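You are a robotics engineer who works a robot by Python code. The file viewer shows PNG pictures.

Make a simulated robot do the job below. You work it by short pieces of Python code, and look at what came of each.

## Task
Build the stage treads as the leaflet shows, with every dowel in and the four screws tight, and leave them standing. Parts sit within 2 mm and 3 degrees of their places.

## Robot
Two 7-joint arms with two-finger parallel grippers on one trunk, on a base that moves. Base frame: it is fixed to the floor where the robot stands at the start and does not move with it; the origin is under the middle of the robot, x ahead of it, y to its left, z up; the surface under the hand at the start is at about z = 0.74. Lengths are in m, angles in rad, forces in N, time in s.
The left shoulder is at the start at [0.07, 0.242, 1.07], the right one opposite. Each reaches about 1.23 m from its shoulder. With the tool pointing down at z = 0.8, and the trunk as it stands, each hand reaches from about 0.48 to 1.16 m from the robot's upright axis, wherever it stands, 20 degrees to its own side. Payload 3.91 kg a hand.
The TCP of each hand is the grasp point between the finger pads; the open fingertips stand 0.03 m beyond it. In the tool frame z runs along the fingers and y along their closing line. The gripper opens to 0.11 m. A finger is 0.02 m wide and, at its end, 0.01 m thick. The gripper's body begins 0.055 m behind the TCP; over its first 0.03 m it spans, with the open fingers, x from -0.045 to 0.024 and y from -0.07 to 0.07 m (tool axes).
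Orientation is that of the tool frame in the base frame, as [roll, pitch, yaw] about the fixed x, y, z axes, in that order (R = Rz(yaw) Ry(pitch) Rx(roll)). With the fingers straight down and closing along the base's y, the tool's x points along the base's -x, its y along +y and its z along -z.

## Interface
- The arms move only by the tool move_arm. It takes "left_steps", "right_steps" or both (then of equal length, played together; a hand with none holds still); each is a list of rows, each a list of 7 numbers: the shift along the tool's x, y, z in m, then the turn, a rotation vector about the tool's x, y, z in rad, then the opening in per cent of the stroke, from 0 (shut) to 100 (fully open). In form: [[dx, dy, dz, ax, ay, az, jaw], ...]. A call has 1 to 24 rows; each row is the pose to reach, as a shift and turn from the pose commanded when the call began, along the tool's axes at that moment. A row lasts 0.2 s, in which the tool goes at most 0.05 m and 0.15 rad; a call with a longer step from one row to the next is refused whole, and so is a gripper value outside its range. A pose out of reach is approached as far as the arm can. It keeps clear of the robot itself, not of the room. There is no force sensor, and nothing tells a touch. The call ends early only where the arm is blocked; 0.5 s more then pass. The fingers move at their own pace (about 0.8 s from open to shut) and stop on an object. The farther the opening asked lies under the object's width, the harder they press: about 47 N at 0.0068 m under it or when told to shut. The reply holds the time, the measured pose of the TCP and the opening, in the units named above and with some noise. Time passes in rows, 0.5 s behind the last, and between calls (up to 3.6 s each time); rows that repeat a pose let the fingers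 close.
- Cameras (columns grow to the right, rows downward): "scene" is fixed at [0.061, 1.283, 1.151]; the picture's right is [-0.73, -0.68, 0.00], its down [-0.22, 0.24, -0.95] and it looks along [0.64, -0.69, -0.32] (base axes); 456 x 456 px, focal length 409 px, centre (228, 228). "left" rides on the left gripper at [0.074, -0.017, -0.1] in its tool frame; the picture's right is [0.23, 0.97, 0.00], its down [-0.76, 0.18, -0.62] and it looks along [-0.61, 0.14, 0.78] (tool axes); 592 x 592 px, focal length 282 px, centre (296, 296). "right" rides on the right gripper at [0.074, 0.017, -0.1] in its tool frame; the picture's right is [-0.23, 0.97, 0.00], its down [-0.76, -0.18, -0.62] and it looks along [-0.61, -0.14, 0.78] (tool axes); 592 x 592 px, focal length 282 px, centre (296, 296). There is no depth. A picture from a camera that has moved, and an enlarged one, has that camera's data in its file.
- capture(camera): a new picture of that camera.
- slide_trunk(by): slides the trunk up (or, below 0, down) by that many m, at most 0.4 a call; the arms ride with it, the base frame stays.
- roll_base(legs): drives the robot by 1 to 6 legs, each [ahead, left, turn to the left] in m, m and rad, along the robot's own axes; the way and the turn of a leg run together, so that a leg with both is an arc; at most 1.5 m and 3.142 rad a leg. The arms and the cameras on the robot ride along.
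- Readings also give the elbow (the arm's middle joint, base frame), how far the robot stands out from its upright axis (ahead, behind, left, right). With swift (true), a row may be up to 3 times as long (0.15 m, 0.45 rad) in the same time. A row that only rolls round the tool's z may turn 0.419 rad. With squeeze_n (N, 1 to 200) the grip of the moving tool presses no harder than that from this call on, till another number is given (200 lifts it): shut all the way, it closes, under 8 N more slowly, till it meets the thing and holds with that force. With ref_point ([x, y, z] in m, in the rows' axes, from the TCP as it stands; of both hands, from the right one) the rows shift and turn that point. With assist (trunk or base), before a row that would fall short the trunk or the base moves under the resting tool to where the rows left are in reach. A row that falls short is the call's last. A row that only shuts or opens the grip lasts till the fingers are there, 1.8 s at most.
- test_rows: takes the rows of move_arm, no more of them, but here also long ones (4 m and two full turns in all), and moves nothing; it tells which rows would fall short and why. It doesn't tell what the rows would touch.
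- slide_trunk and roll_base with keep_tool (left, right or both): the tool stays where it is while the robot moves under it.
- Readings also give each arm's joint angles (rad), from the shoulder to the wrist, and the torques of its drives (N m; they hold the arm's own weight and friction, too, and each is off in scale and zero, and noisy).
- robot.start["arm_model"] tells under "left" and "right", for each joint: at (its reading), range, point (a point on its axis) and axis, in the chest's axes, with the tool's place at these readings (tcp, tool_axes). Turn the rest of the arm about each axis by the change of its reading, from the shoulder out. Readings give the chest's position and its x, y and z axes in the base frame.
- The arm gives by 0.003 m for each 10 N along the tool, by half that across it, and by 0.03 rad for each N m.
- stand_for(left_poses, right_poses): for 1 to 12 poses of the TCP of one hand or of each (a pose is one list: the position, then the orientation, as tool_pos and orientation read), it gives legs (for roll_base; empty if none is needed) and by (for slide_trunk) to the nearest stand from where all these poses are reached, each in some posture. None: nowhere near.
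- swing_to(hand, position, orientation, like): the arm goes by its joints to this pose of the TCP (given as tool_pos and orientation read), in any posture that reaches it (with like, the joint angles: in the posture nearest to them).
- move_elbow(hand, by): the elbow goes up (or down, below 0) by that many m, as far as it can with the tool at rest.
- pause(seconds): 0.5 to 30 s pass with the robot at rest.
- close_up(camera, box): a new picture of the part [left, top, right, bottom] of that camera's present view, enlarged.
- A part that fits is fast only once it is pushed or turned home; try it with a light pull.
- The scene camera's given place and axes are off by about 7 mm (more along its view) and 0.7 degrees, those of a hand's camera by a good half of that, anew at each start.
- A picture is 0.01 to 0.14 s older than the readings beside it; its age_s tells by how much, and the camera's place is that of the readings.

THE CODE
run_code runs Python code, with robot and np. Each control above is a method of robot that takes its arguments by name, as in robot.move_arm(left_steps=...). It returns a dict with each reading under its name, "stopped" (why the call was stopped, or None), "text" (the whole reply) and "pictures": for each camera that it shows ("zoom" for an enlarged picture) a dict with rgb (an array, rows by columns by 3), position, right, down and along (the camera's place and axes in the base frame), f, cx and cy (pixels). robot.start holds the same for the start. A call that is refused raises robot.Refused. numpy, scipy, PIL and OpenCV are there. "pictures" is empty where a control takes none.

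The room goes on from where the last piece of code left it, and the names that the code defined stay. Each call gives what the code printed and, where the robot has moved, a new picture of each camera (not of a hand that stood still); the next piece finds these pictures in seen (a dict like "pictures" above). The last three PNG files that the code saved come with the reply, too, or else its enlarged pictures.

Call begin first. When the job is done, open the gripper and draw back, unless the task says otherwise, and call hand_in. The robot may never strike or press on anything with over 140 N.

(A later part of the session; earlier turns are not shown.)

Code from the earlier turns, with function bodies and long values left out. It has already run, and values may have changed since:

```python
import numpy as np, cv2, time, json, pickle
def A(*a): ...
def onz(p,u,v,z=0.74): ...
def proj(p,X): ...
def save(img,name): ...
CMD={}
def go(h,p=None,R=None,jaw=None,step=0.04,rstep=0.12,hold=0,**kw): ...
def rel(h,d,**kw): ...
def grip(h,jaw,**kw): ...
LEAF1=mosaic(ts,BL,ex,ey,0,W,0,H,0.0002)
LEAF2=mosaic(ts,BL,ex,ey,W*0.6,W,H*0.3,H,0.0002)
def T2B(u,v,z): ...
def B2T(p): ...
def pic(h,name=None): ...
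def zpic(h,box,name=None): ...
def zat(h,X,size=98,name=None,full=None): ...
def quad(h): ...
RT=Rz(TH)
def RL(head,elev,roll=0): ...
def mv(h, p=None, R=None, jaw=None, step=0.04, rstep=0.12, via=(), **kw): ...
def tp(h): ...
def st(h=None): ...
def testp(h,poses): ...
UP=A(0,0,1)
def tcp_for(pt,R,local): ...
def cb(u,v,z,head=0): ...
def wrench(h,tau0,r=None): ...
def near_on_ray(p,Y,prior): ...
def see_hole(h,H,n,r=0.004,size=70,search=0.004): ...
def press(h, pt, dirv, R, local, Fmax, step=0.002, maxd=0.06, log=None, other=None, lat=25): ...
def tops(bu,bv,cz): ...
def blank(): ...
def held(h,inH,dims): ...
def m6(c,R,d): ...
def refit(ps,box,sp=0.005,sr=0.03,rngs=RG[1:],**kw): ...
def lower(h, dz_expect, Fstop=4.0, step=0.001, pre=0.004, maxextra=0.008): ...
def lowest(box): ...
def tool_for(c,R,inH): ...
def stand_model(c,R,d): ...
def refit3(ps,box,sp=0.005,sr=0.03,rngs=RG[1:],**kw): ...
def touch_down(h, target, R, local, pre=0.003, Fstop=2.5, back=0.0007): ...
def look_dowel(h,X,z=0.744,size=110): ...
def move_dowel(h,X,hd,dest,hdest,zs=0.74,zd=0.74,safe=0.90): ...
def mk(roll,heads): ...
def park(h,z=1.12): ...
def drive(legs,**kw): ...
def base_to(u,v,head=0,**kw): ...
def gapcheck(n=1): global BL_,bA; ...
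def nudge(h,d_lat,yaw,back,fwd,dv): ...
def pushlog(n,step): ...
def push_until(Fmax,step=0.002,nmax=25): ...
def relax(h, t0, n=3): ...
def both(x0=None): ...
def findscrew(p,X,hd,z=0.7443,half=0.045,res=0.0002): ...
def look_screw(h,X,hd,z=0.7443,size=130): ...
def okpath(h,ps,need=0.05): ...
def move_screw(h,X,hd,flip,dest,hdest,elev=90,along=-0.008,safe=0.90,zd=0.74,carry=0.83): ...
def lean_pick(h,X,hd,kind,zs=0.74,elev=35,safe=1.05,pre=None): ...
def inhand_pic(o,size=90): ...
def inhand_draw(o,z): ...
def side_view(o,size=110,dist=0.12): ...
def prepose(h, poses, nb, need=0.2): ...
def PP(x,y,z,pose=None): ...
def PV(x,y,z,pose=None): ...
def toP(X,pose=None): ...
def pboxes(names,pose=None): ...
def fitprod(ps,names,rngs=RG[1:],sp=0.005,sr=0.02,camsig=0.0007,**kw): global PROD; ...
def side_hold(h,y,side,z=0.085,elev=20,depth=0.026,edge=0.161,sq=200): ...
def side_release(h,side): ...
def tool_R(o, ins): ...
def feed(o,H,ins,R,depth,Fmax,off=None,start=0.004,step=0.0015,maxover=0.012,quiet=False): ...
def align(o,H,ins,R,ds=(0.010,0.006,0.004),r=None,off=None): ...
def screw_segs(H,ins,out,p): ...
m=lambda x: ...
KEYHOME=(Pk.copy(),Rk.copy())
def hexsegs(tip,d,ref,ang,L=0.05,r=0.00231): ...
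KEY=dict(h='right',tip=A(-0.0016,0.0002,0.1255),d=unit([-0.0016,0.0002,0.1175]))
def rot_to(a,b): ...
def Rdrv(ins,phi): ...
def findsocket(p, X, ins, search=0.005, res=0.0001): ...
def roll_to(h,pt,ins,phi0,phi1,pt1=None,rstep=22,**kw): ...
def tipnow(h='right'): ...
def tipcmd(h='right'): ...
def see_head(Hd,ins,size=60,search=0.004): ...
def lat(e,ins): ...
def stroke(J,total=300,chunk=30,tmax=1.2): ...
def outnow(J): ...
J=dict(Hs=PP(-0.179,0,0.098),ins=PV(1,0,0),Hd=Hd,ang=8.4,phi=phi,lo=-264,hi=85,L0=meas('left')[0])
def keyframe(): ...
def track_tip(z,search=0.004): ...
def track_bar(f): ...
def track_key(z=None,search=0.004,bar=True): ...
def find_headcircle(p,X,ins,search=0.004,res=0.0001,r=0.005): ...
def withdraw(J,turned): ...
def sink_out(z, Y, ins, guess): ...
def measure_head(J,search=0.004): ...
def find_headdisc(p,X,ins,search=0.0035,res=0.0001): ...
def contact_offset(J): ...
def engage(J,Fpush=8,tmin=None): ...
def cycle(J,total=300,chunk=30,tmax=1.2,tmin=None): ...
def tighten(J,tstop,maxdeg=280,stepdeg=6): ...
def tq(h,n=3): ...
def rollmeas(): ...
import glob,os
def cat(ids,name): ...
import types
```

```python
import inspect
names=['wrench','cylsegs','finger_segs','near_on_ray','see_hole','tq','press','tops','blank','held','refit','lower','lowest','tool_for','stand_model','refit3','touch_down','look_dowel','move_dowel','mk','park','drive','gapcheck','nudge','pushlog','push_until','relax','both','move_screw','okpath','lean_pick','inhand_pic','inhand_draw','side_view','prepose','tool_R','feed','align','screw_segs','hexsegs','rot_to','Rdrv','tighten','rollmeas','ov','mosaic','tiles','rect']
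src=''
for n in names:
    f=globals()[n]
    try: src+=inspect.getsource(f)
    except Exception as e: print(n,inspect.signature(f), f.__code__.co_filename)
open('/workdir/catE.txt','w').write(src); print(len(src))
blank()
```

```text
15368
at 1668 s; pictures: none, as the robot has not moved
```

View /workdir/catE.txt

```text
     1	def wrench(h,tau0,r=None):
     2	    r=r or ST['r']; q=r[h+'_joint angles']; P,RR,pts,axs=fk(h,q,True); c,C=chest(r)
     3	    J=np.vstack([np.cross(axs,P-pts).T,axs.T]); dt=np.array(r[h+'_joint torques'])-tau0
     4	    W=1/A(0.6,0.6,0.4,0.4,0.15,0.15,0.12)
     5	    F=np.linalg.lstsq(J[:3].T*W[:,None],dt*W,rcond=None)[0]
     6	    return RT.T@C@F
     7	def cylsegs(a,b,r,p,n=24):
     8	    d=unit(b-a); e1,e2=basis(d); s=[]
     9	    for c in(a,b):
    10	        Q=[c+r*(np.cos(t)*e1+np.sin(t)*e2) for t in np.linspace(0,2*np.pi,n+1)]; s+=list(zip(Q[:-1],Q[1:]))
    11	    w=unit(np.cross(d,a-p['position'])); s+=[(a+w*r,b+w*r),(a-w*r,b-w*r)]
    12	    return s
    13	def finger_segs(P,Rm,w):
    14	    return [(P+Rm@A(*a),P+Rm@A(*b)) for a,b in fingsegs(w)]
    15	def near_on_ray(p,Y,prior):
    16	    d=unit(Y-p['position']); return p['position']+d*((prior-p['position'])@d)
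    17	def see_hole(h,H,n,r=0.004,size=70,search=0.004):
    18	    f=pic(h); z=zat(h,H,size,full=f); Y,sc,rr,im=findhole(z,H,n,r,search,full=True)
    19	    return near_on_ray(z,Y,H),sc,z
    20	def tq(h,n=3):
    21	    return np.mean([np.array(go(h,verbose=False,tolp=0.06,tolr=0.3)[h+'_joint torques']) for i in range(n)],0)
    22	def press(h,pt,dirv,R,local,Fmax,step=0.002,maxd=0.06,log=None,other=None,lat=25):
    23	    # from pt push along dirv until the force reaches Fmax; returns measured advance
    24	    tau0=tq(h,2); d=0; f=0; p0=meas(h)[0]; dT_=RT.T@dirv
    25	    while d<maxd:
    26	        d+=step*(2 if 8<f<Fmax-12 else 1)
    27	        r=go(h,tcp_for(pt+dirv*d,R,local),R,verbose=False,tolp=0.05,tolr=0.15); F=wrench(h,tau0); f=F@dT_
    28	        adv=(meas(h)[0]+meas(h)[1]@local-pt)@dirv
    29	        if log is not None: log.append((round(d*1000,1),round(adv*1000,1),round(f,1))+((round((meas(other)[0]-CMD[other][0])@dirv*1000,1),) if other else ()))
    30	        if f>Fmax: break
    31	        if np.linalg.norm(F-f*dT_)>lat: print('side force',F); break
    32	    return adv,f
    33	def tops(bu,bv,cz):
    34	    print('base',bu,bv,cz); k=cb(bu,bv,cz)
    35	    for nm,h,ps in [('drive','right',[(T2B(0.25,-1.58,0.838),RL(90,0)),(T2B(0.25,-1.52,0.838),RL(90,0)),(T2B(0.09,-1.52,0.838),RL(90,0))]),('hold','left',[(T2B(0.25,-1.08,0.83),RL(-90,20)),(T2B(0.09,-1.08,0.83),RL(-90,20))]),('st5','left',[(T2B(0.09,-1.35,0.8),RL(-90,35))]),('R1','right',[(T2B(0.18,-1.55,0.749),RL(90,0,90)),(T2B(0.18,-1.5,0.81),RL(90,0,0))])]:
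    36	        print(' ',nm); plan(h,ps,n=8,**k)
    37	def blank(): save(np.zeros((4,4,3)),'blank')
    38	def held(h,inH,dims): P,Rm=meas(h); return (P+Rm@inH[0],Rm@inH[1],dims)
    39	def refit(ps,box,sp=0.005,sr=0.03,rngs=RG[1:],**kw):
    40	    m=m6(*box); x=fitboxes(ps,m,np.zeros(6),[sp]*3+[sr]*3,rngs=rngs,**kw); print('  refit',np.round(RT.T@x[:3]*1000,1),np.round(np.rad2deg(RT.T@x[3:]),2)); return m(x)[0]
    41	def lower(h,dz_expect,Fstop=4.0,step=0.001,pre=0.004,maxextra=0.008):
    42	    # go down by about dz_expect, the last bit in small steps till the load changes
    43	    if dz_expect>pre: rel(h,-UP*(dz_expect-pre),step=0.01,verbose=False)
    44	    rel(h,-UP*0.0005,verbose=False); t0=tq(h,2); out=[]
    45	    for i in range(int((pre+maxextra)/step)):
    46	        rel(h,-UP*step,verbose=False); f=wrench(h,t0)[2]; out.append(round(float(f),1))
    47	        if f<-Fstop: break
    48	    print('  lower',out); return t0
    49	def lowest(box):
    50	    c,R,d=box; return c[2]-np.abs(R[2])@np.array(d)/2
    51	def tool_for(c,R,inH): Rt=R@inH[1].T; return c-Rt@inH[0],Rt
    52	def stand_model(c,R,d): return lambda x:[(c+A(x[0],x[1],0),Rz(x[2])@R,d)]
    53	def refit3(ps,box,sp=0.005,sr=0.03,rngs=RG[1:],**kw):
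    54	    m=stand_model(*box); x=fitboxes(ps,m,np.zeros(3),[sp,sp,sr],rngs=rngs,**kw); print('  refit3',np.round((RT.T@A(x[0],x[1],0))[:2]*1000,1),np.round(np.rad2deg(x[2]),2)); return m(x)[0]
    55	def touch_down(h,target,R,local,pre=0.003,Fstop=2.5,back=0.0007):
    56	    # lower `local` point of the tool to the target's height until the touch
    57	    go(h,tcp_for(target+UP*pre,R,local),R,step=0.01,verbose=False); t0=tq(h,2); dz=pre
    58	    while dz>-0.004:
    59	        dz-=0.001; go(h,tcp_for(target+UP*dz,R,local),R,verbose=False); f=wrench(h,t0)[2]
    60	        if f<-Fstop: break
    61	    dz2=dz-f/4500+ back*0.3
    62	    go(h,tcp_for(target+UP*dz2,R,local),R,verbose=False); return dz2
    63	def look_dowel(h,X,z=0.744,size=110):
    64	    zz=zat(h,X,size); Y,dv,im=finddowel(zz,X,z=z,full=True)
    65	    if Y is None: save(im,'nodowel'); raise Halt('no dowel seen')
    66	    return Y,dv,im
    67	def move_dowel(h,X,hd,dest,hdest,zs=0.74,zd=0.74,safe=0.90):
    68	    R=RL(hd,90); X=A(X[0],X[1],zs+0.004)
    69	    ps=[(A(X[0],X[1],safe),R),(tcp_for(X,R,TIP),R),(A(X[0],X[1],safe),R),(A(dest[0],dest[1],safe),RL(hdest,90))]
    70	    travel(h,ps); mv(h,tcp_for(X+UP*0.05,R,TIP),R,jaw=24)
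    71	    Y,dv,im=look_dowel(h,X,zs+0.004); hd=near_head(dv,hd); R=RL(hd,90); G=A(Y[0],Y[1],zs)
    72	    mv(h,tcp_for(G+UP*0.014,R,TIP),R); settle(h); dz=touch_down(h,G,R,TIP)
    73	    grip(h,0,squeeze_n=12,hold=3); w=ST['r'][h+'_gripper_width']; print('  dowel at',np.round(B2T(Y),4),round(hd,1),'touch',round(dz*1000,1),'w',w)
    74	    if w<0.005: raise Halt('missed')
    75	    mv(h,A(*CMD[h][0][:2],safe)); R=RL(hdest,90); G=A(dest[0],dest[1],zd)
    76	    mv(h,A(dest[0],dest[1],safe),R); mv(h,tcp_for(G+UP*0.014,R,TIP),R); settle(h); dz=touch_down(h,G,R,TIP)
    77	    grip(h,12,hold=3,squeeze_n=200); grip(h,22,hold=1); rel(h,UP*0.05,step=0.015)
    78	    Y,dv,im2=look_dowel(h,G,zd+0.004); print('  laid at',np.round(B2T(Y),4),round(near_head(dv,hdest),1),'touch',round(dz*1000,1)); mv(h,A(*CMD[h][0][:2],safe))
    79	    return np.hstack([im,im2])
    80	def mk(roll,heads):
    81	    Rg=RL(ha,0,roll); h0=90 if roll<0 else -90
    82	    return [(Pg-hvec(ha)*0.09+UP*0.12,Rg),(Pg-hvec(ha)*0.09,Rg),(Pg,Rg),(Pg+UP*0.1,Rg),(T2B(0.0,-0.15,1.05),RL(0,45,roll)),(T2B(0.0,-0.15,1.1),RL(h0,90))]+[(T2B(0.0,-0.2,1.1),RL(x,90)) for x in heads]+[(T2B(-0.1,-0.35,1.03),RL(heads[-1],90))]
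    83	def park(h,z=1.12):
    84	    bu,bv,bh=basepose(); s=1 if h=='left' else -1
    85	    p=CMD[h][0].copy()
    86	    if p[2]<z-0.02: p[2]=z; mv(h,p)
    87	    tgt=T2B(bu,bv,z)+hvec(bh)*0.58+hvec(bh+90)*s*0.30
    88	    return tgt
    89	def drive(legs,**kw):
    90	    r=upd(robot.roll_base(legs=legs,**kw)); resync()
    91	    if r['stopped']: print('STOPPED',r['stopped']); raise Halt('base')
    92	    return r
    93	def gapcheck(n=1):
    94	    global BL_,bA
    95	    qs=quad('right')+quad('left')
    96	    def m(x): return stand_model(*BL_)(x[:3])+stand_model(*bA)(x[3:])
    97	    x=fitboxes(qs,m,np.zeros(6),[.003,.003,.01]*2,rngs=RG[2:],camsig=0.0007); BL_,bA=m(x)
    98	    H=BL_[0]+BL_[1]@A(-0.031,0.0044,-0.009); T=bA[0]+bA[1]@A(0.106,0.171,0)
    99	    print('  tip-hole',np.round(RT.T@(T-H)*1000,2),'angle',round(heading(bA[1][:,1])-heading(BL_[1][:,2]),2)); return T-H
   100	def nudge(h,d_lat,yaw,back,fwd,dv):
   101	    p,R=CMD[h]; R2=Rz(yaw)@R; p2=p+d_lat
   102	    play({h:interp(p,R,p2-dv*back,R2,0.002,0.01,3)+interp(p2-dv*back,R2,p2+dv*fwd,R2,0.002)},verbose=False)
   103	def pushlog(n,step):
   104	    for i in range(n):
   105	        rel('left',dv*step,verbose=False,tolp=0.05); Fl=wrench('left',tl); Fr=wrench('right',tr_)
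   106	        a=(meas('left')[0]-pl0)@dv*1000; b=(meas('right')[0]-pr0)@dv*1000
   107	        print('L %.1f R %.1f rel %.1f'%(a,b,a-b),np.round(Fl,1),np.round(Fr,1))
   108	def push_until(Fmax,step=0.002,nmax=25):
   109	    for i in range(nmax):
   110	        rel('left',dv*step,verbose=False,tolp=0.05); Fl=wrench('left',tl); Fr=wrench('right',tr_)
   111	        a=(meas('left')[0]-pl0)@dv*1000; b=(meas('right')[0]-pr0)@dv*1000
   112	        print('L %.1f R %.1f rel %.1f'%(a,b,a-b),np.round(Fl,1),np.round(Fr,1))
   113	        if Fl@(RT.T@dv)>Fmax: break
   114	def relax(h,t0,n=3):
   115	    # move the command toward the measured pose so that the arm no longer presses
   116	    for i in range(n):
   117	        P,Rm=meas(h); p,R=CMD[h]; go(h,p+0.8*(P-p),R,step=0.006,verbose=False,tolp=0.05)
   118	    return wrench(h,t0)
   119	def both(x0=None):
   120	    pass
   121	def move_screw(h,X,hd,flip,dest,hdest,elev=90,along=-0.008,safe=0.90,zd=0.74,carry=0.83):
   122	    X=A(X[0],X[1],0.7443); R=RL(hd+flip,elev); lift=0.01*abs(np.cos(D(elev))); R2=RL(hdest+flip,elev); Rm=RL((hd+hdest)/2+flip,elev)
   123	    ps=[(tcp_for(A(X[0],X[1],safe),R,TIP),R),(tcp_for(X,R,TIP),R),(tcp_for(A(dest[0],dest[1],carry),R,TIP),R),(tcp_for(A(dest[0],dest[1],carry),Rm,TIP),Rm),(tcp_for(A(dest[0],dest[1],carry),R2,TIP),R2)]
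   124	    if not okpath(h,ps): raise Halt('path')
   125	    mv(h,*ps[0]); mv(h,tcp_for(X+UP*0.06-hvec(hd+flip)*0.012*(elev<=90),R,TIP),R,jaw=26)
   126	    Y,dv,im=look_screw(h,X,hd); hd=hd+((heading(dv)-hd+180)%360-180); R=RL(hd+flip,elev); G=A(Y[0],Y[1],0.74+lift)+hvec(hd)*along
   127	    mv(h,tcp_for(G+UP*0.016,R,TIP),R); settle(h); dz=touch_down(h,G,R,TIP)
   128	    grip(h,0,squeeze_n=12,hold=3); w=ST['r'][h+'_gripper_width']; print('  screw at',np.round(B2T(Y),4),round(hd,1),'touch',round(dz*1000,1),'w',w)
   129	    if w<0.004: raise Halt('missed')
   130	    mv(h,tcp_for(A(G[0],G[1],carry),R,TIP)); G=A(dest[0],dest[1],zd+lift)+hvec(hdest)*along
   131	    for Rk in(R,Rm,R2): mv(h,tcp_for(A(G[0],G[1],carry),Rk,TIP),Rk)
   132	    mv(h,tcp_for(G+UP*0.014,R2,TIP),R2); settle(h); dz=touch_down(h,G,R2,TIP)
   133	    grip(h,12,hold=3,squeeze_n=200); grip(h,26,hold=1); mv(h,CMD[h][0]+UP*0.06-hvec(hdest+flip)*0.012,step=0.015)
   134	    Y,dv,im2=look_screw(h,A(dest[0],dest[1],zd+0.0043),hdest,z=zd+0.0043); print('  laid at',np.round(B2T(Y),4),round(heading(dv),1),'touch',round(dz*1000,1)); mv(h,CMD[h][0]+UP*0.08)
   135	    return np.hstack([im,im2])
   136	def okpath(h,ps,need=0.05):
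   137	    q=np.array(ST['r'][h+'_joint angles']); rg=np.array(AM[h]['range']); m,qs,low=follow(h,np.clip(q,rg[:,0]+.04,rg[:,1]-.04),ps)
   138	    return len(qs)==len(ps) and min(qmargin(h,x).min() for x in qs)>need
   139	def lean_pick(h,X,hd,kind,zs=0.74,elev=35,safe=1.05,pre=None):
   140	    r=0.004 if kind=='dowel' else 0.0043; X=A(X[0],X[1],zs+r); R=RL(hd,elev); back=0.0075 if kind=='dowel' else 0.009
   141	    ps=[(pre if pre is not None else A(X[0],X[1],safe)-hvec(hd)*0.03,R),(tcp_for(X+UP*0.06-hvec(hd)*0.03,R,CORN),R),(tcp_for(X,R,CORN),R)]
   142	    travel(h,ps,need=0.1); mv(h,*ps[1],jaw=22)
   143	    look=(lambda X: look_dowel(h,X,zs+r)) if kind=='dowel' else (lambda X: look_screw(h,X,hd,zs+r,size=150))
   144	    mv(h,tcp_for(X+UP*0.035-hvec(hd)*0.045,R,CORN),R)
   145	    Y,dv,im=look(X); hd=near_head(dv,hd); R=RL(hd,elev); G=A(Y[0],Y[1],zs)-hvec(hd)*back
   146	    mv(h,tcp_for(G+UP*0.014,R,CORN),R); settle(h); go(h,tcp_for(G+UP*0.006,R,CORN),R); settle(h,k=0.6); dz=touch_down(h,G,R,CORN,pre=0.002)
   147	    P,Rm=fused(h); ax=(Y-(P+Rm@CORN))@hvec(hd)
   148	    grip(h,0,squeeze_n=12,hold=3); w=grip(h,0,squeeze_n=200,hold=1); print('  %s at'%kind,np.round(B2T(Y),4),round(hd,1),'touch',round(dz*1000,1),'w',w,'ax',round(ax*1000,1))
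   149	    if w<0.004: raise Halt('missed')
   150	    rel(h,UP*0.05,step=0.012,verbose=False)
   151	    fw=A(np.sin(D(elev)),0,np.cos(D(elev))); up=A(np.cos(D(elev)),0,-np.sin(D(elev)))
   152	    if kind=='dowel': d=fw; tip=CORN+up*0.0043+fw*(ax+0.015)
   153	    else: d=unit(fw-up*0.035); tip=CORN+up*(0.0044-0.035*0.025+0.0003)+fw*(ax+0.025)
   154	    return dict(h=h,kind=kind,tip=tip,d=d,im=im,L=0.03 if kind=='dowel' else 0.05)
   155	def inhand_pic(o,size=90):
   156	    h=o['h']; f=pic(h); P,Rm=f['tool']; return intool(zat(h,P+Rm@(o['tip']-o['d']*o['L']*0.4),size,full=f))
   157	def inhand_draw(o,z):
   158	    t,d=o['tip'],o['d']
   159	    if o['kind']=='dowel': s=cylsegs(t-d*0.0285,t-d*0.0015,0.004,z)+cylsegs(t-d*1e-5,t,0.0026,z)
   160	    else: s=cylsegs(t-d*0.047,t-d*0.004,0.0035,z)+cylsegs(t-d*1e-5,t,0.0012,z)+cylsegs(t-d*0.05,t-d*0.0499,0.005,z)
   161	    return draw(z,s)
   162	def side_view(o,size=110,dist=0.12):
   163	    h=o['h']; g='left' if h=='right' else 'right'; s=1 if g=='left' else -1
   164	    P,Rm=meas(h); X=P+Rm@(o['tip']-o['d']*0.012); hd=heading(Rm@o['d'])
   165	    R=RL(hd-s*90,5); p=X+hvec(hd+s*90)*dist-UP*0.045
   166	    mv(g,p+hvec(hd+s*90)*0.06+UP*0.06,RL(hd-s*90,25)); mv(g,p,R)
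   167	    P,Rm=fused(h); z=zat(g,X,size); zt=setpose(z,Rm.T@(z['position']-P),Rm.T@camR(z))
   168	    return zt
   169	def prepose(h,poses,nb,need=0.2):
   170	    # poses are for the base at nb=(u,v,head); bring the arm to poses[0] relative to the present base
   171	    bu,bv,bh=basepose(); Rr_=Rz(D(bh-nb[2])); o1=T2B(nb[0],nb[1],0); o0=T2B(bu,bv,0)
   172	    return travel(h,[(o0+Rr_@(np.array(p)-o1),Rr_@R) for p,R in poses],need=need)
   173	def tool_R(o,ins):
   174	    # tool orientation that turns the held part along `ins`, camera on top
   175	    R=RL(heading(ins),35); d=R@o['d']; ax=np.cross(d,ins); return rv2R(ax/max(np.linalg.norm(ax),1e-9)*np.arcsin(min(1,np.linalg.norm(ax))))@R
   176	def feed(o,H,ins,R,depth,Fmax,off=None,start=0.004,step=0.0015,maxover=0.012,quiet=False):
   177	    h=o['h']; off=np.zeros(3) if off is None else off.copy(); iT=RT.T@ins
   178	    t0=tq(h,2); d=-start; log=[]
   179	    while d<depth+maxover:
   180	        d+=step; go(h,tcp_for(H+ins*d+off,R,o['tip']),R,verbose=False,tolp=0.03); P,Rm=meas(h); F=wrench(h,t0); e=P+Rm@o['tip']-H; f=F@iT; Fl=F-f*iT
   181	        log.append('%.1f:%.1f/%.0fN/%.0f'%(d*1000,e@ins*1000,f,np.linalg.norm(Fl)))
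   182	        if d>0.002 and np.linalg.norm(Fl)>2.5: off-=RT@Fl*0.00008
   183	        if e@ins>=depth or f>Fmax: break
   184	    if not quiet: print('  feed',' '.join(log))
   185	    return e@ins,f,off,t0
   186	def align(o,H,ins,R,ds=(0.010,0.006,0.004),r=None,off=None):
   187	    h=o['h']; off=np.zeros(3) if off is None else off
   188	    for k,d in enumerate(ds):
   189	        go(h,tcp_for(H-ins*d+off,R,o['tip']),R,verbose=False)
   190	        if r: Hh,sc,z=see_hole(h,H,-ins,r,search=0.003); P,Rm=z['tool']
   191	        else: P,Rm=fused(h); Hh=H; sc=1; z=None
   192	        if sc<0.6: Hh=H
   193	        e=P+Rm@o['tip']-Hh; e-=ins*(e@ins); off=off-e*(0.75 if k==0 else 0.5); print('  align',d,round(float(sc),2),np.round(RT.T@(Hh-H)*1000,1),np.round(RT.T@e*1000,2))
   194	    return off,z
   195	def screw_segs(H,ins,out,p):
   196	    hd=H-ins*out; return cylsegs(hd,hd+ins*1e-5,0.005,p)+cylsegs(hd+ins*0.003,H,0.0035,p)
   197	def hexsegs(tip,d,ref,ang,L=0.05,r=0.00231):
   198	    e1=unit(ref-d*(ref@d)); e2=np.cross(d,e1); V=[r*(np.cos(ang+k*np.pi/3)*e1+np.sin(ang+k*np.pi/3)*e2) for k in range(6)]
   199	    return [(tip+V[k],tip+V[(k+1)%6]) for k in range(6)]+[(tip+v,tip+v-d*L) for v in V]
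   200	def rot_to(a,b):
   201	    ax=np.cross(a,b); s=np.linalg.norm(ax); return np.eye(3) if s<1e-9 else rv2R(ax/s*np.arctan2(s,a@b))
   202	def Rdrv(ins,phi):
   203	    R=RL(heading(ins),0); R=rot_to(R[:,2],ins)@R
   204	    return R@Rz(D(phi))@rot_to(KEY['d'],A(0,0,1))
   205	def tighten(J,tstop,maxdeg=280,stepdeg=6):
   206	    ins=J['ins']; log=[]; done=0
   207	    while done<maxdeg and J['phi']+stepdeg<J['hi']:
   208	        p1=J['ptc']+ins*0.003*stepdeg/360; roll_to('right',J['ptc'],ins,J['phi'],J['phi']+stepdeg,p1,tolp=0.03,tolr=0.25); J['ptc']=p1; J['phi']+=stepdeg; done+=stepdeg
   209	        t=(ST['r']['right_joint torques'][6]+tq('right',1)[6])/2; lag=-np.rad2deg(err('right')[1]@ins); log.append((done,t,lag))
   210	        if t>tstop: break
   211	    print(' '.join('%d:%.2f/%.1f'%l for l in log)); return done,t
   212	def rollmeas(): 
   213	    P,Rm=fused('right'); return np.rad2deg(R2rv(Rm@Rdrv(J['ins'],J['phi']).T)@J['ins'])+J['phi']
   214	def ov(p,boxes,size=None):
   215	    im=draw(p,bsegs(boxes,p)); return im if size is None else cv2.resize(im,(size,size),interpolation=cv2.INTER_AREA)
   216	def mosaic(ts,*a):
   217	    acc=None
   218	    for t in ts:
   219	        im,m=rect(t,*a)
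   220	        if acc is None: acc=np.zeros_like(im)
   221	        acc[m]=im[m]
   222	    return acc
   223	def tiles(c,box,size=98):
   224	    out=[]
   225	    nx=int(np.ceil((box[2]-box[0])/(size-4))); ny=int(np.ceil((box[3]-box[1])/(size-4)))
   226	    for i in range(nx):
   227	        for j in range(ny):
   228	            x=min(box[0]+i*(size-4),592-size); y=min(box[1]+j*(size-4),592-size)
   229	            out.append(zoom(c,[x,y,x+size,y+size]))
   230	    return out
   231	def rect(p,o,ex,ey,x0,x1,y0,y1,res):
   232	    xs=np.arange(x0,x1,res); ys=np.arange(y1,y0,-res)
   233	    X,Y=np.meshgrid(xs,ys); P=o+X[...,None]*ex+Y[...,None]*ey
   234	    uv=proj(p,P).astype(np.float32); h,w=p['rgb'].shape[:2]
   235	    m=(uv[...,0]>1)&(uv[...,0]<w-1)&(uv[...,1]>1)&(uv[...,1]<h-1)
   236	    return cv2.remap(np.ascontiguousarray(p['rgb']),uv[...,0]-0.5,uv[...,1]-0.5,cv2.INTER_CUBIC),m
   237	
```

```python
print(type(LEAF1),getattr(LEAF1,'shape',None),getattr(LEAF2,'shape',None))
save(LEAF1,'leaf1'); save(LEAF2,'leaf2')
print(sorted(glob.glob('/workdir/*.png')))
print(os.getcwd())
```

```text
<class 'numpy.ndarray'> (1516, 2124, 3) (1061, 850, 3)
[]
/workdir/runs/start0
at 1668 s; pictures: leaf2.png
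```

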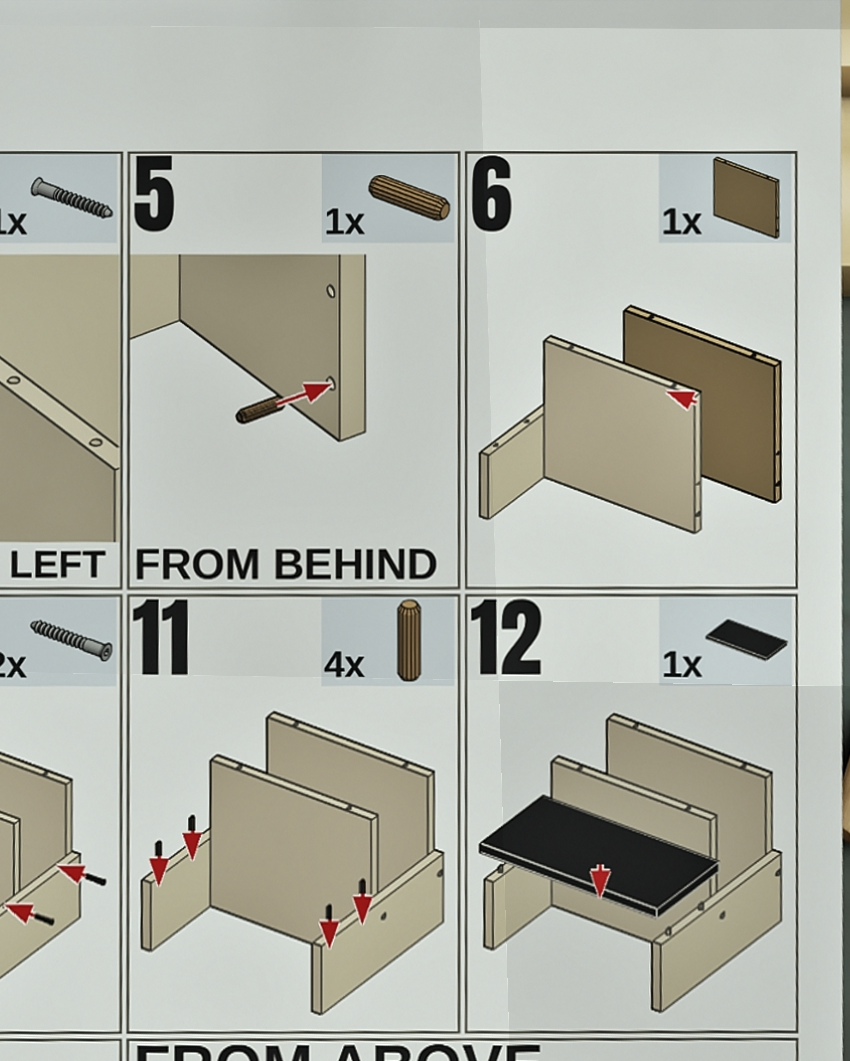

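```python
save(cv2.resize(LEAF1,None,fx=0.7,fy=0.7,interpolation=cv2.INTER_AREA),'leaf1s')
```

```text
at 1668 s; pictures: leaf1s.png
```

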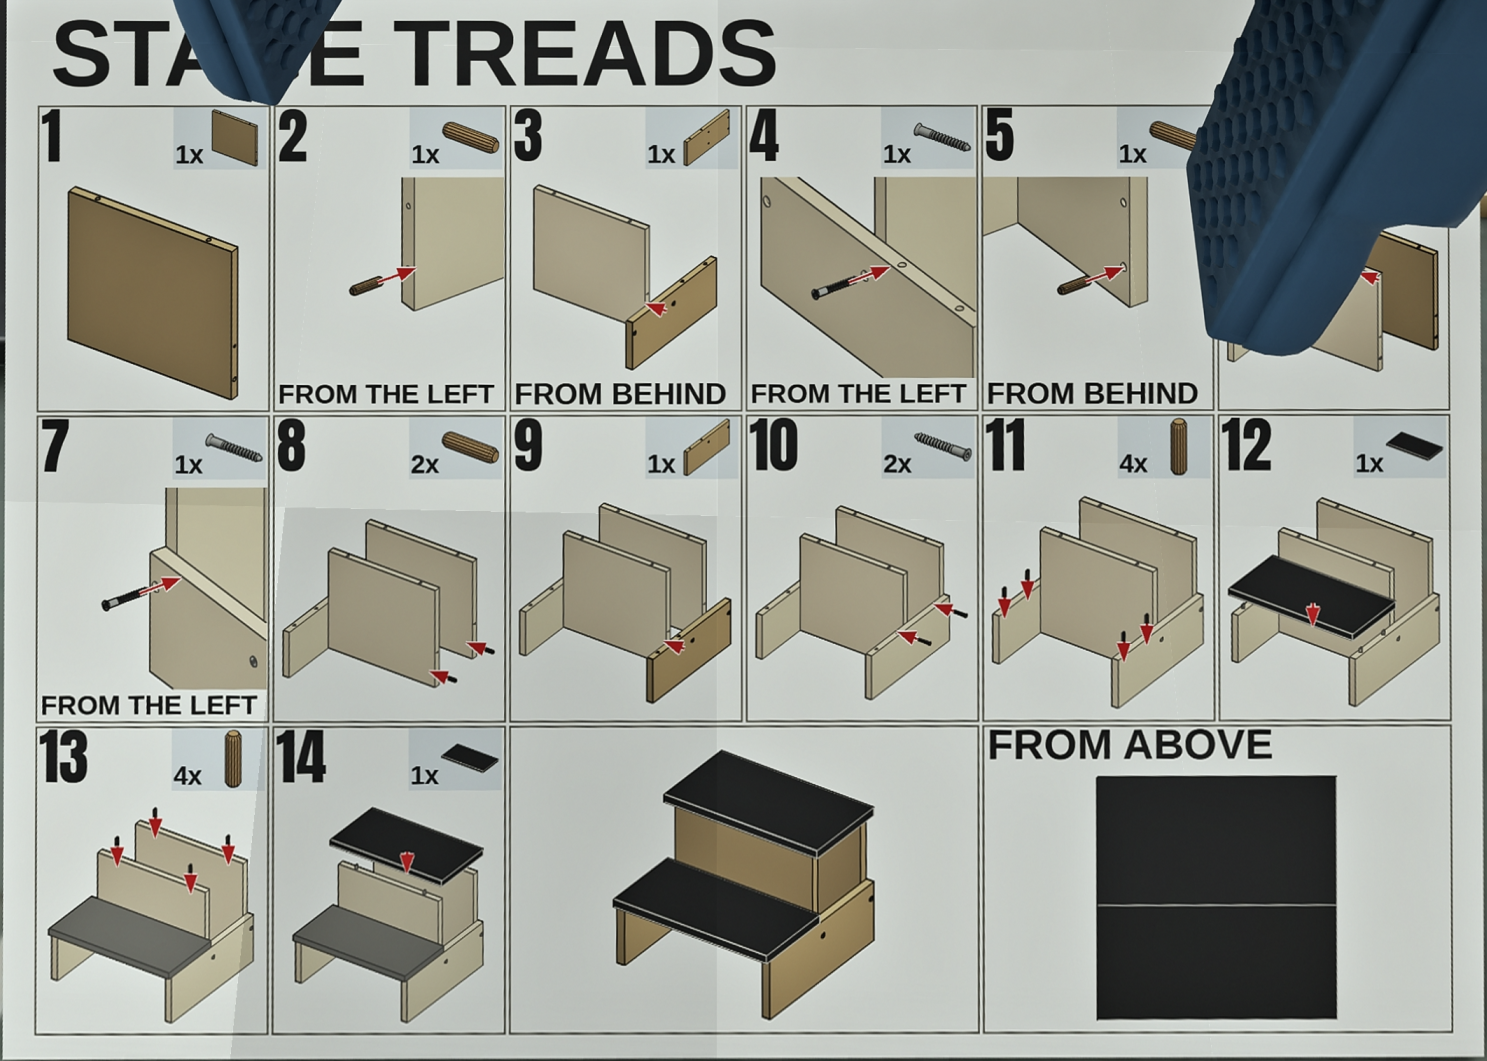

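```python
print(tq('right',3)[6], J['t0'][6])
tighten(J,2.6,maxdeg=6,stepdeg=3)
print(tq('right',3)[6], J['phi'], rollmeas())
f=pic('right'); save(f['rgb'],'r')
```

```text
2.4066666666666663 -0.0049999999999999975
3:2.69/4.6
2.7533333333333334 -83.30221270693426 -87.9455001705989
at 1671 s; pictures: scene, r.png
```

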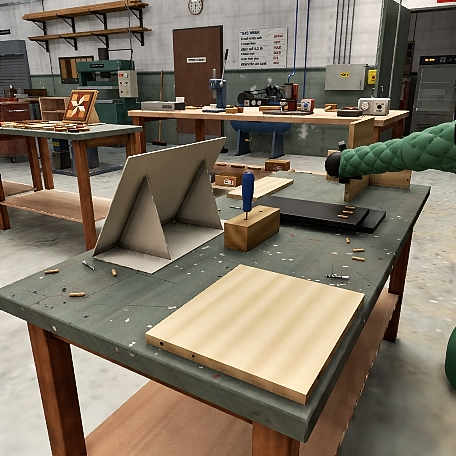

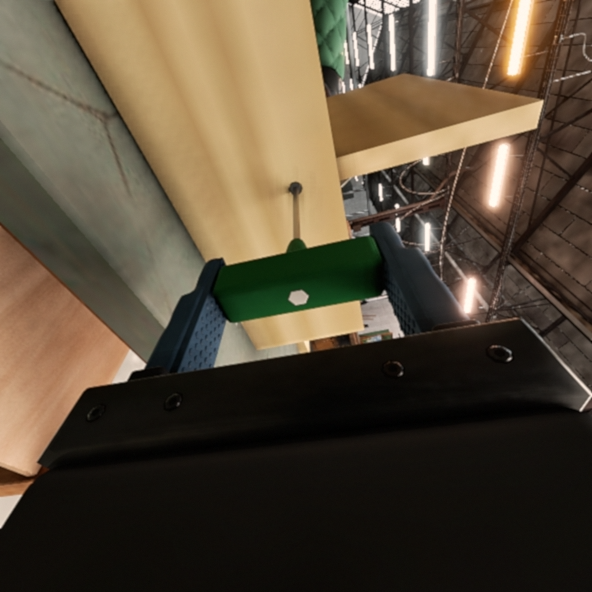

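```python
ins=J['ins']
for k in range(5):
    roll_to('right',J['ptc'],ins,J['phi'],J['phi']-2,tolp=0.03,tolr=0.25); J['phi']-=2
    t=tq('right',1)[6]; print(round(J['phi'],1),round(t,2))
    if t<0.5: break
J['phi_end']=J['phi']
withdraw(J,0)
print('ang',J['ang'],'out',outnow(J),J['outs'],KEY['tip'])
z=zat('right',J['Hd'],80); save(z['rgb'],'z'); st()
```

```text
-85.3 1.8
-87.3 1.21
-89.3 0.72
-91.3 0.16
ang 56.75885568885438 out 0.0006666666666666638 [(np.float64(0.8), 0.78), (np.float64(0.2), 0.52), (np.float64(1.0), 0.76)] [0.0069 0.0009 0.1251]
left T [ 0.2427 -1.1077  0.8344] z [-0.   -0.94 -0.34] x [ 0.01 -0.34  0.94] w 0.0178 q [ 0.69  0.95 -1.15  1.7  -0.77  0.84 -1.61] elb [-0.15 -0.65  1.05]
right T [ 0.2418 -1.5647  0.8387] z [ 0.05  1.   -0.  ] x [-1.    0.05 -0.07] w 0.0753 q [ 0.11  0.4  -0.02  1.6   1.96 -1.47  0.04] elb [-0.27 -1.77  0.81]
t 1684.6 base [-0.442 -1.319  0.789] chest z 1.3046
at 1685 s; pictures: scene, right, z.png
```

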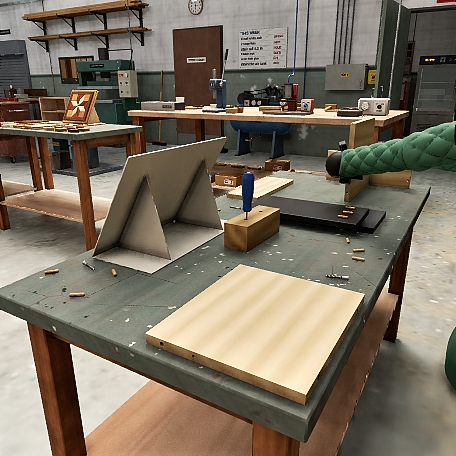

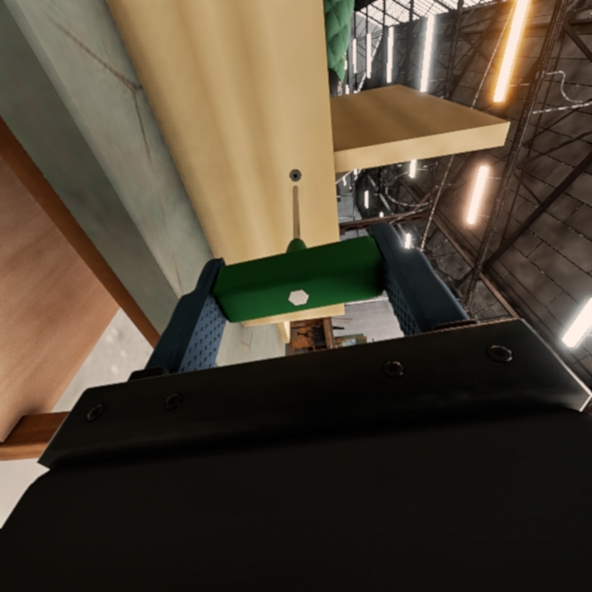

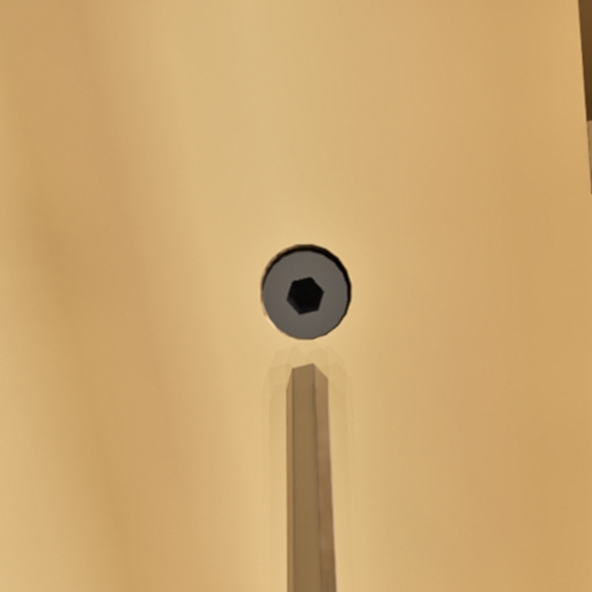

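```python
side_release('left',1)
pt=J['Hd']-ins*0.05
roll_to('right',J['Hd']-ins*0.026,ins,J['phi'],0,pt,rstep=8); J['phi']=0
fitprod(quad('left')+quad('right'),'AL')
print(B2T(KEYHOME[0]),np.round(RT.T@KEYHOME[1],2))
ps=[(T2B(0.20,-1.62,0.95),RL(90,0)),(T2B(0.15,-1.62,1.10),RL(90,45)),(T2B(0.15,-1.58,1.2),RL(90,90))]
print(okpath('right',ps),testp('right',ps))
st(); blank()
```

```text
prod moved [-0.2  6.2] 0.09 at [ 0.2414 -1.2306] 90.16
[ 0.3575 -0.5942  0.8711] [[ 0.03  1.    0.02]
 [ 1.   -0.03  0.02]
 [ 0.02  0.02 -1.  ]]
True every row is in reach
left T [ 0.2428 -1.0029  0.9544] z [-0.01 -0.94 -0.35] x [-0.   -0.35  0.94] w 0.0498 q [ 0.75  1.13 -1.07  1.77 -0.67  0.98 -1.56] elb [-0.19 -0.59  1.13]
right T [ 0.2444 -1.5859  0.8387] z [-0.01  1.   -0.05] x [0.   0.05 1.  ] w 0.0753 q [ 0.16  0.62 -0.24  1.57  2.15 -1.37  1.6 ] elb [-0.26 -1.86  0.87]
t 1691.7 base [-0.442 -1.319  0.789] chest z 1.3046
at 1692 s; pictures: scene, right, left
```

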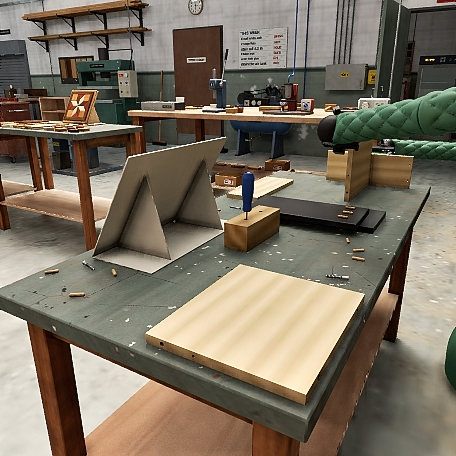

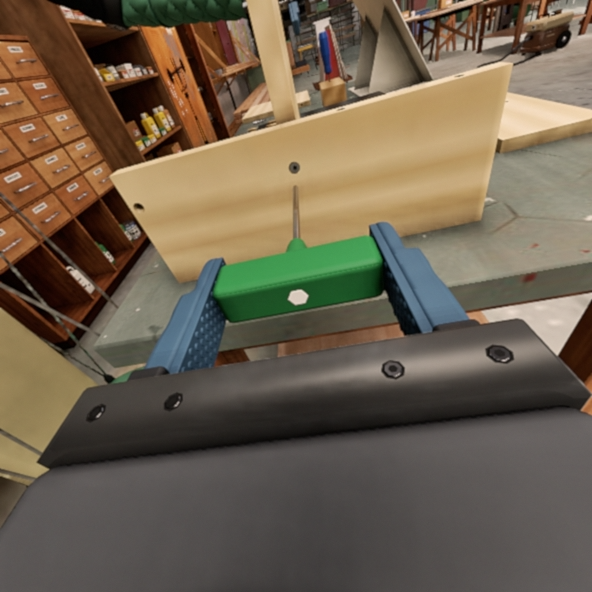

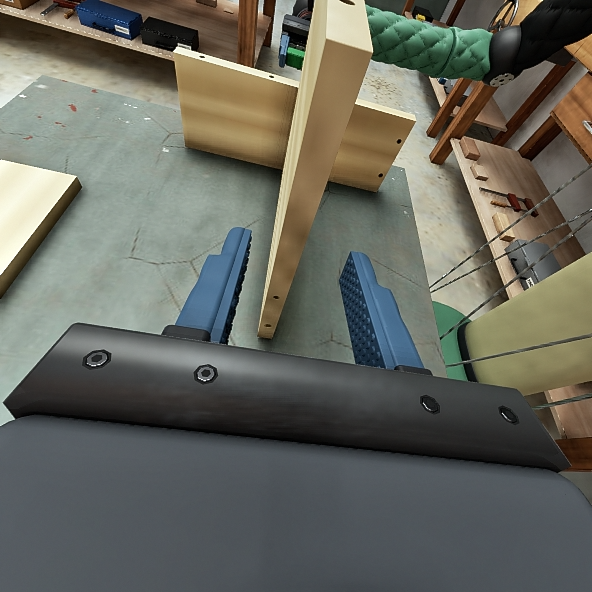

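```python
mv('left',T2B(0.20,-0.95,1.15),RL(-70,35))
for p,R in ps: mv('right',p,R)
Rv=RL(90,90)@rot_to(KEY['d'],A(0,0,1))
mv('right',T2B(0.2,-1.50,1.22),Rv)
st()
base_to(-0.477,-0.446,0)
XH=T2B(0.3603,-0.5923,0.8102)
ps=[(tcp_for(XH+UP*0.2,Rv,KEY['tip']),Rv),(tcp_for(XH+UP*0.03,Rv,KEY['tip']),Rv),(tcp_for(XH-UP*0.06,Rv,KEY['tip']),Rv)]
print(okpath('right',ps),testp('right',ps)); st(); blank()
```

```text
left T [ 0.2001 -0.9486  1.1496] z [ 0.28 -0.77 -0.57] x [ 0.19 -0.54  0.82] w 0.0498 q [ 0.98  1.44 -1.02  2.11 -0.99  0.82 -0.87] elb [-0.29 -0.54  1.27]
right T [ 0.2003 -1.4976  1.2196] z [-0.01 -0.05 -1.  ] x [-0.    1.   -0.05] w 0.0753 q [ 1.46  0.87 -1.22  2.13  1.64 -1.87  2.83] elb [ 0.01 -1.94  1.28]
t 1700.0 base [-0.442 -1.319  0.789] chest z 1.309
base [-0.484 -0.426  1.877]
True every row is in reach
left T [ 0.1504 -0.0519  1.1496] z [ 0.29 -0.77 -0.57] x [ 0.2  -0.53  0.82] w 0.0498 q [ 0.98  1.44 -1.02  2.11 -0.99  0.82 -0.87] elb [-0.34  0.35  1.27]
right T [ 0.1585 -0.6     1.2184] z [-0.01 -0.05 -1.  ] x [-0.02  1.   -0.05] w 0.0753 q [ 1.46  0.87 -1.22  2.12  1.64 -1.88  2.84] elb [-0.02 -1.05  1.28]
t 1706.2 base [-0.484 -0.426  1.877] chest z 1.3091
at 1706 s; pictures: scene, right, left
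```

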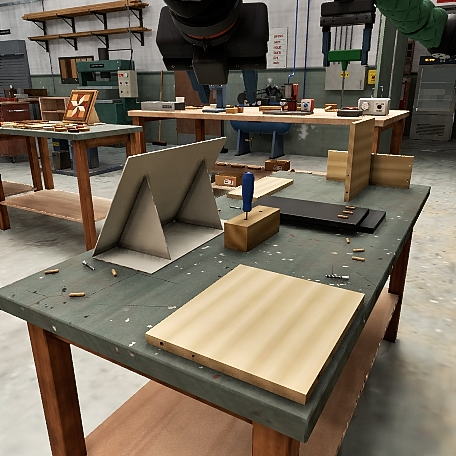

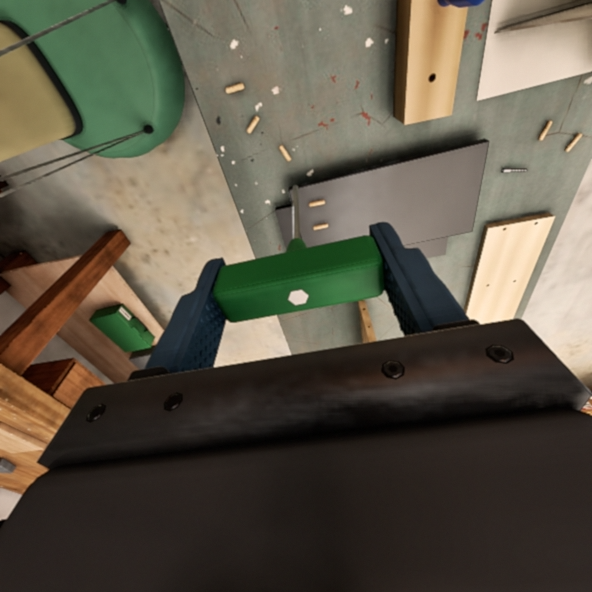

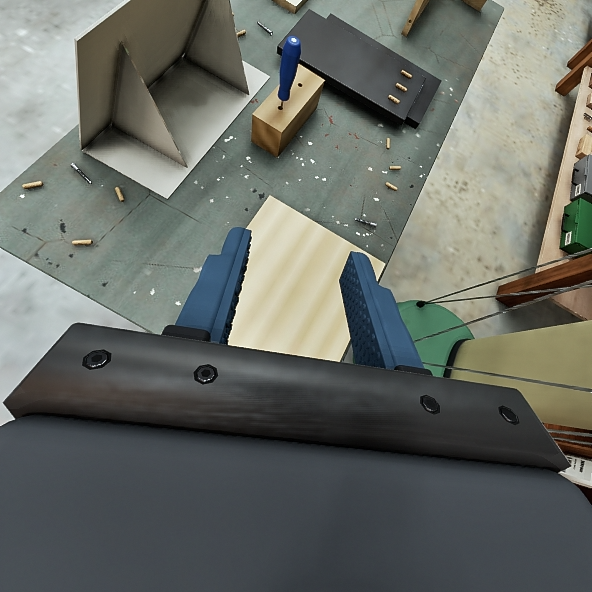

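```python
mv('right',*ps[0]); mv('right',tcp_for(XH+UP*0.06,Rv,KEY['tip']),Rv)
Hh,sc,z=see_hole('right',XH,UP,r=0.0045,search=0.005); Y=onz(z,*proj(z,Hh),0.8102); print(sc,B2T(Y))
XH=Y
off=np.zeros(3)
for d in (0.03,0.015,0.008):
    go('right',tcp_for(XH+UP*d+off,Rv,KEY['tip']),Rv,step=0.015,verbose=False)
    Hh,sc,z=see_hole('right',XH,UP,r=0.0045,search=0.003); P,Rm=z['tool']; Y=onz(z,*proj(z,Hh),0.8102) if sc>0.6 else XH
    e=lat(P+Rm@KEY['tip']-Y,UP); off-=e*0.7; print(d,round(sc,2),np.round(RT.T@e*1000,1))
save(z['rgb'],'z'); s=zpic('scene',[190,100,330,240]); save(s['rgb'],'s')
```

```text
0.98582023 [ 0.3599 -0.5931  0.8102]
0.03 0.98 [-0.  1.  0.]
0.015 0.97 [ 1.1 -1.   0. ]
0.008 0.84 [0.  0.5 0. ]
at 1714 s; pictures: scene, right, z.png, s.png
```

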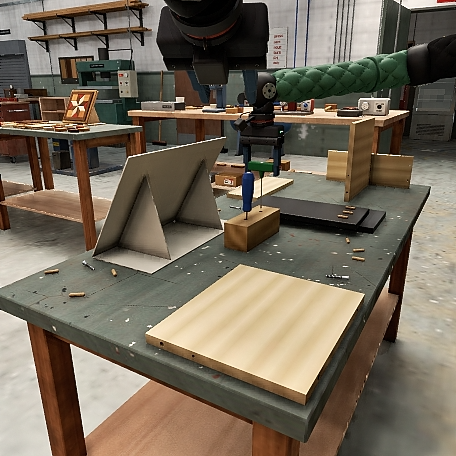

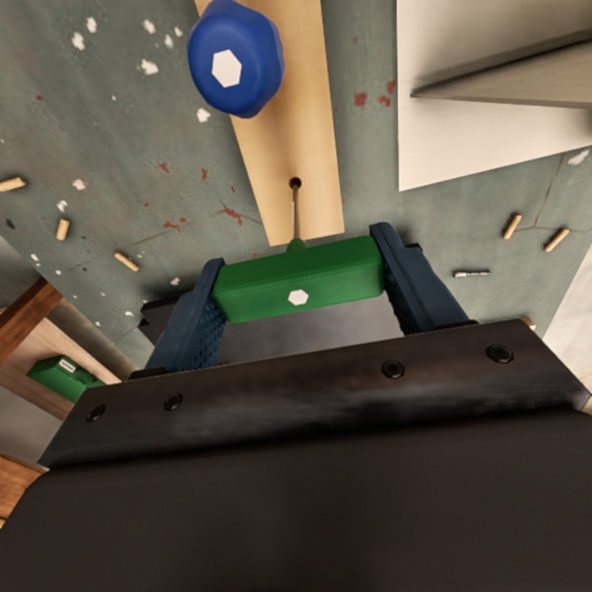

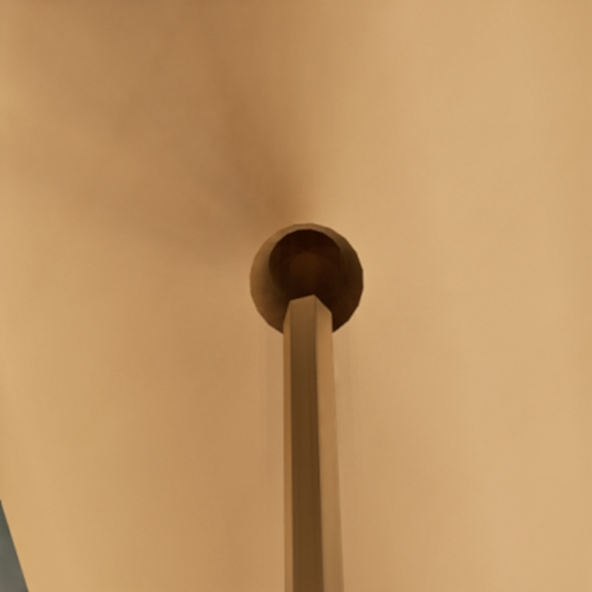

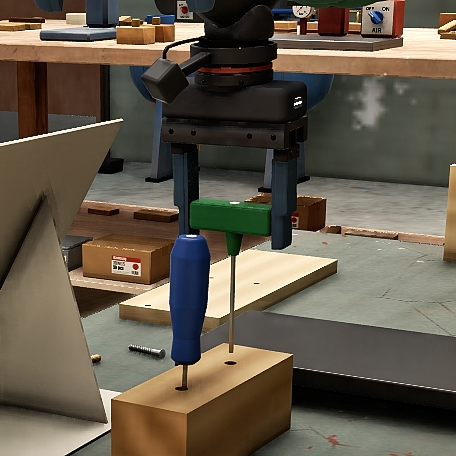

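```python
def key_down(off):
    t0=tq('right',2); log=[]
    for d in [0.004,0.0,-0.004,-0.008,-0.016,-0.026,-0.036,-0.046,-0.052,-0.056,-0.059,-0.061,-0.063]:
        go('right',tcp_for(XH+UP*d+off,Rv,KEY['tip']),Rv,step=0.005,verbose=False); F=wrench('right',t0); log.append('%.0f:%.1f/%.1f'%(d*1000,F[2],np.hypot(*F[:2])))
        if F[2]<-3.5: break
    print(' '.join(log)); return d
d=key_down(off); st('right')
s=zpic('scene',[200,130,320,250]); save(s['rgb'],'s')
```

```text
4:2.2/1.2 0:2.4/0.4 -4:1.2/1.2 -8:-0.6/1.0 -16:1.7/0.8 -26:-0.1/0.4 -36:0.2/0.9 -46:1.6/0.6 -52:0.5/0.6 -56:0.6/1.5 -59:1.3/0.3 -61:1.3/0.7 -63:-0.1/1.6
right T [ 0.3606 -0.5923  0.8756] z [-0.01 -0.05 -1.  ] x [ 0.    1.   -0.05] w 0.0753 q [ 1.26  0.66 -1.55  1.53  1.3  -1.43  2.51] elb [ 0.03 -0.95  1.17]
t 1722.6 base [-0.484 -0.426  1.877] chest z 1.3086
at 1723 s; pictures: scene, right, s.png
```

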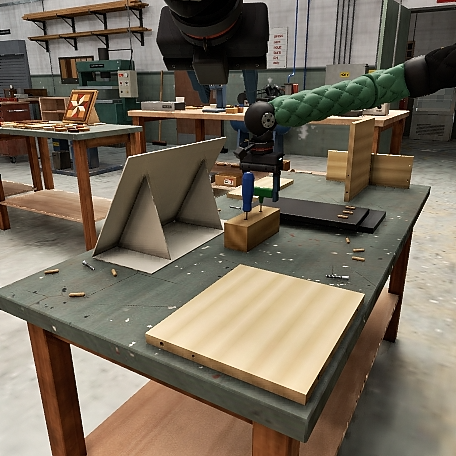

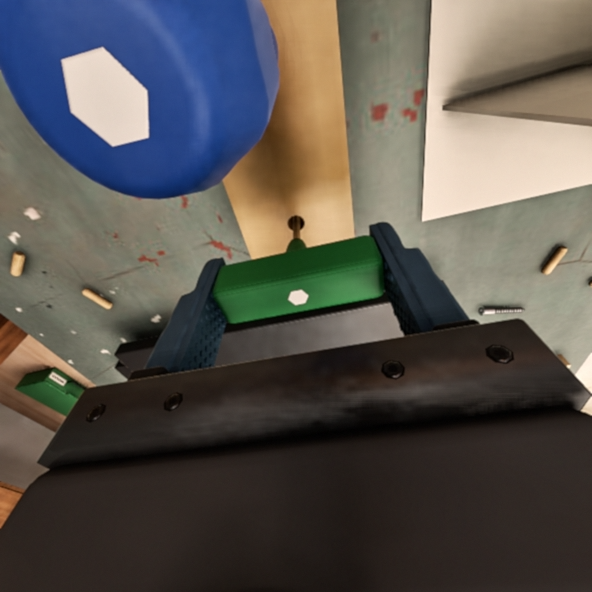

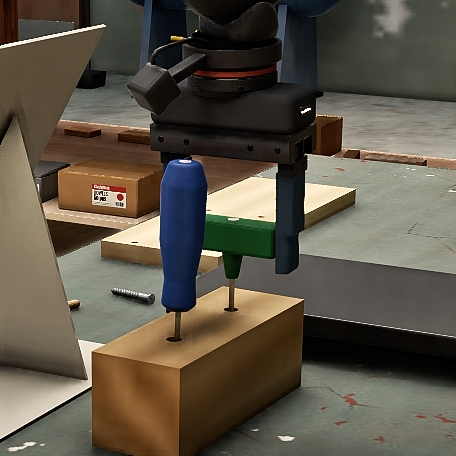

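```python
t0=tq('right',2)
for i in range(5):
    rel('right',-UP*0.001,verbose=False); F=wrench('right',t0); print(tp('right'),np.round(F,1))
    if F[2]<-2.5: break
KEYREST=(CMD['right'][0].copy(),CMD['right'][1].copy())
grip('right',76,hold=3); grip('right',92,hold=2)
rel('right',UP*0.07,step=0.015); f=pic('right'); save(f['rgb'],'r')
mv('right',CMD['right'][0]+UP*0.16)
s=zpic('scene',[200,130,320,250]); save(s['rgb'],'s')
```

```text
[ 0.3608 -0.5929  0.8733] [-1.8  0.8  1.3]
[ 0.3601 -0.5927  0.8729] [ 1.   0.5 -1.2]
[ 0.3597 -0.5932  0.8722] [ 1.9  1.9 -1.3]
[ 0.3593 -0.593   0.8722] [-0.3  1.2 -3.2]
at 1731 s; pictures: scene, right, r.png, s.png
```

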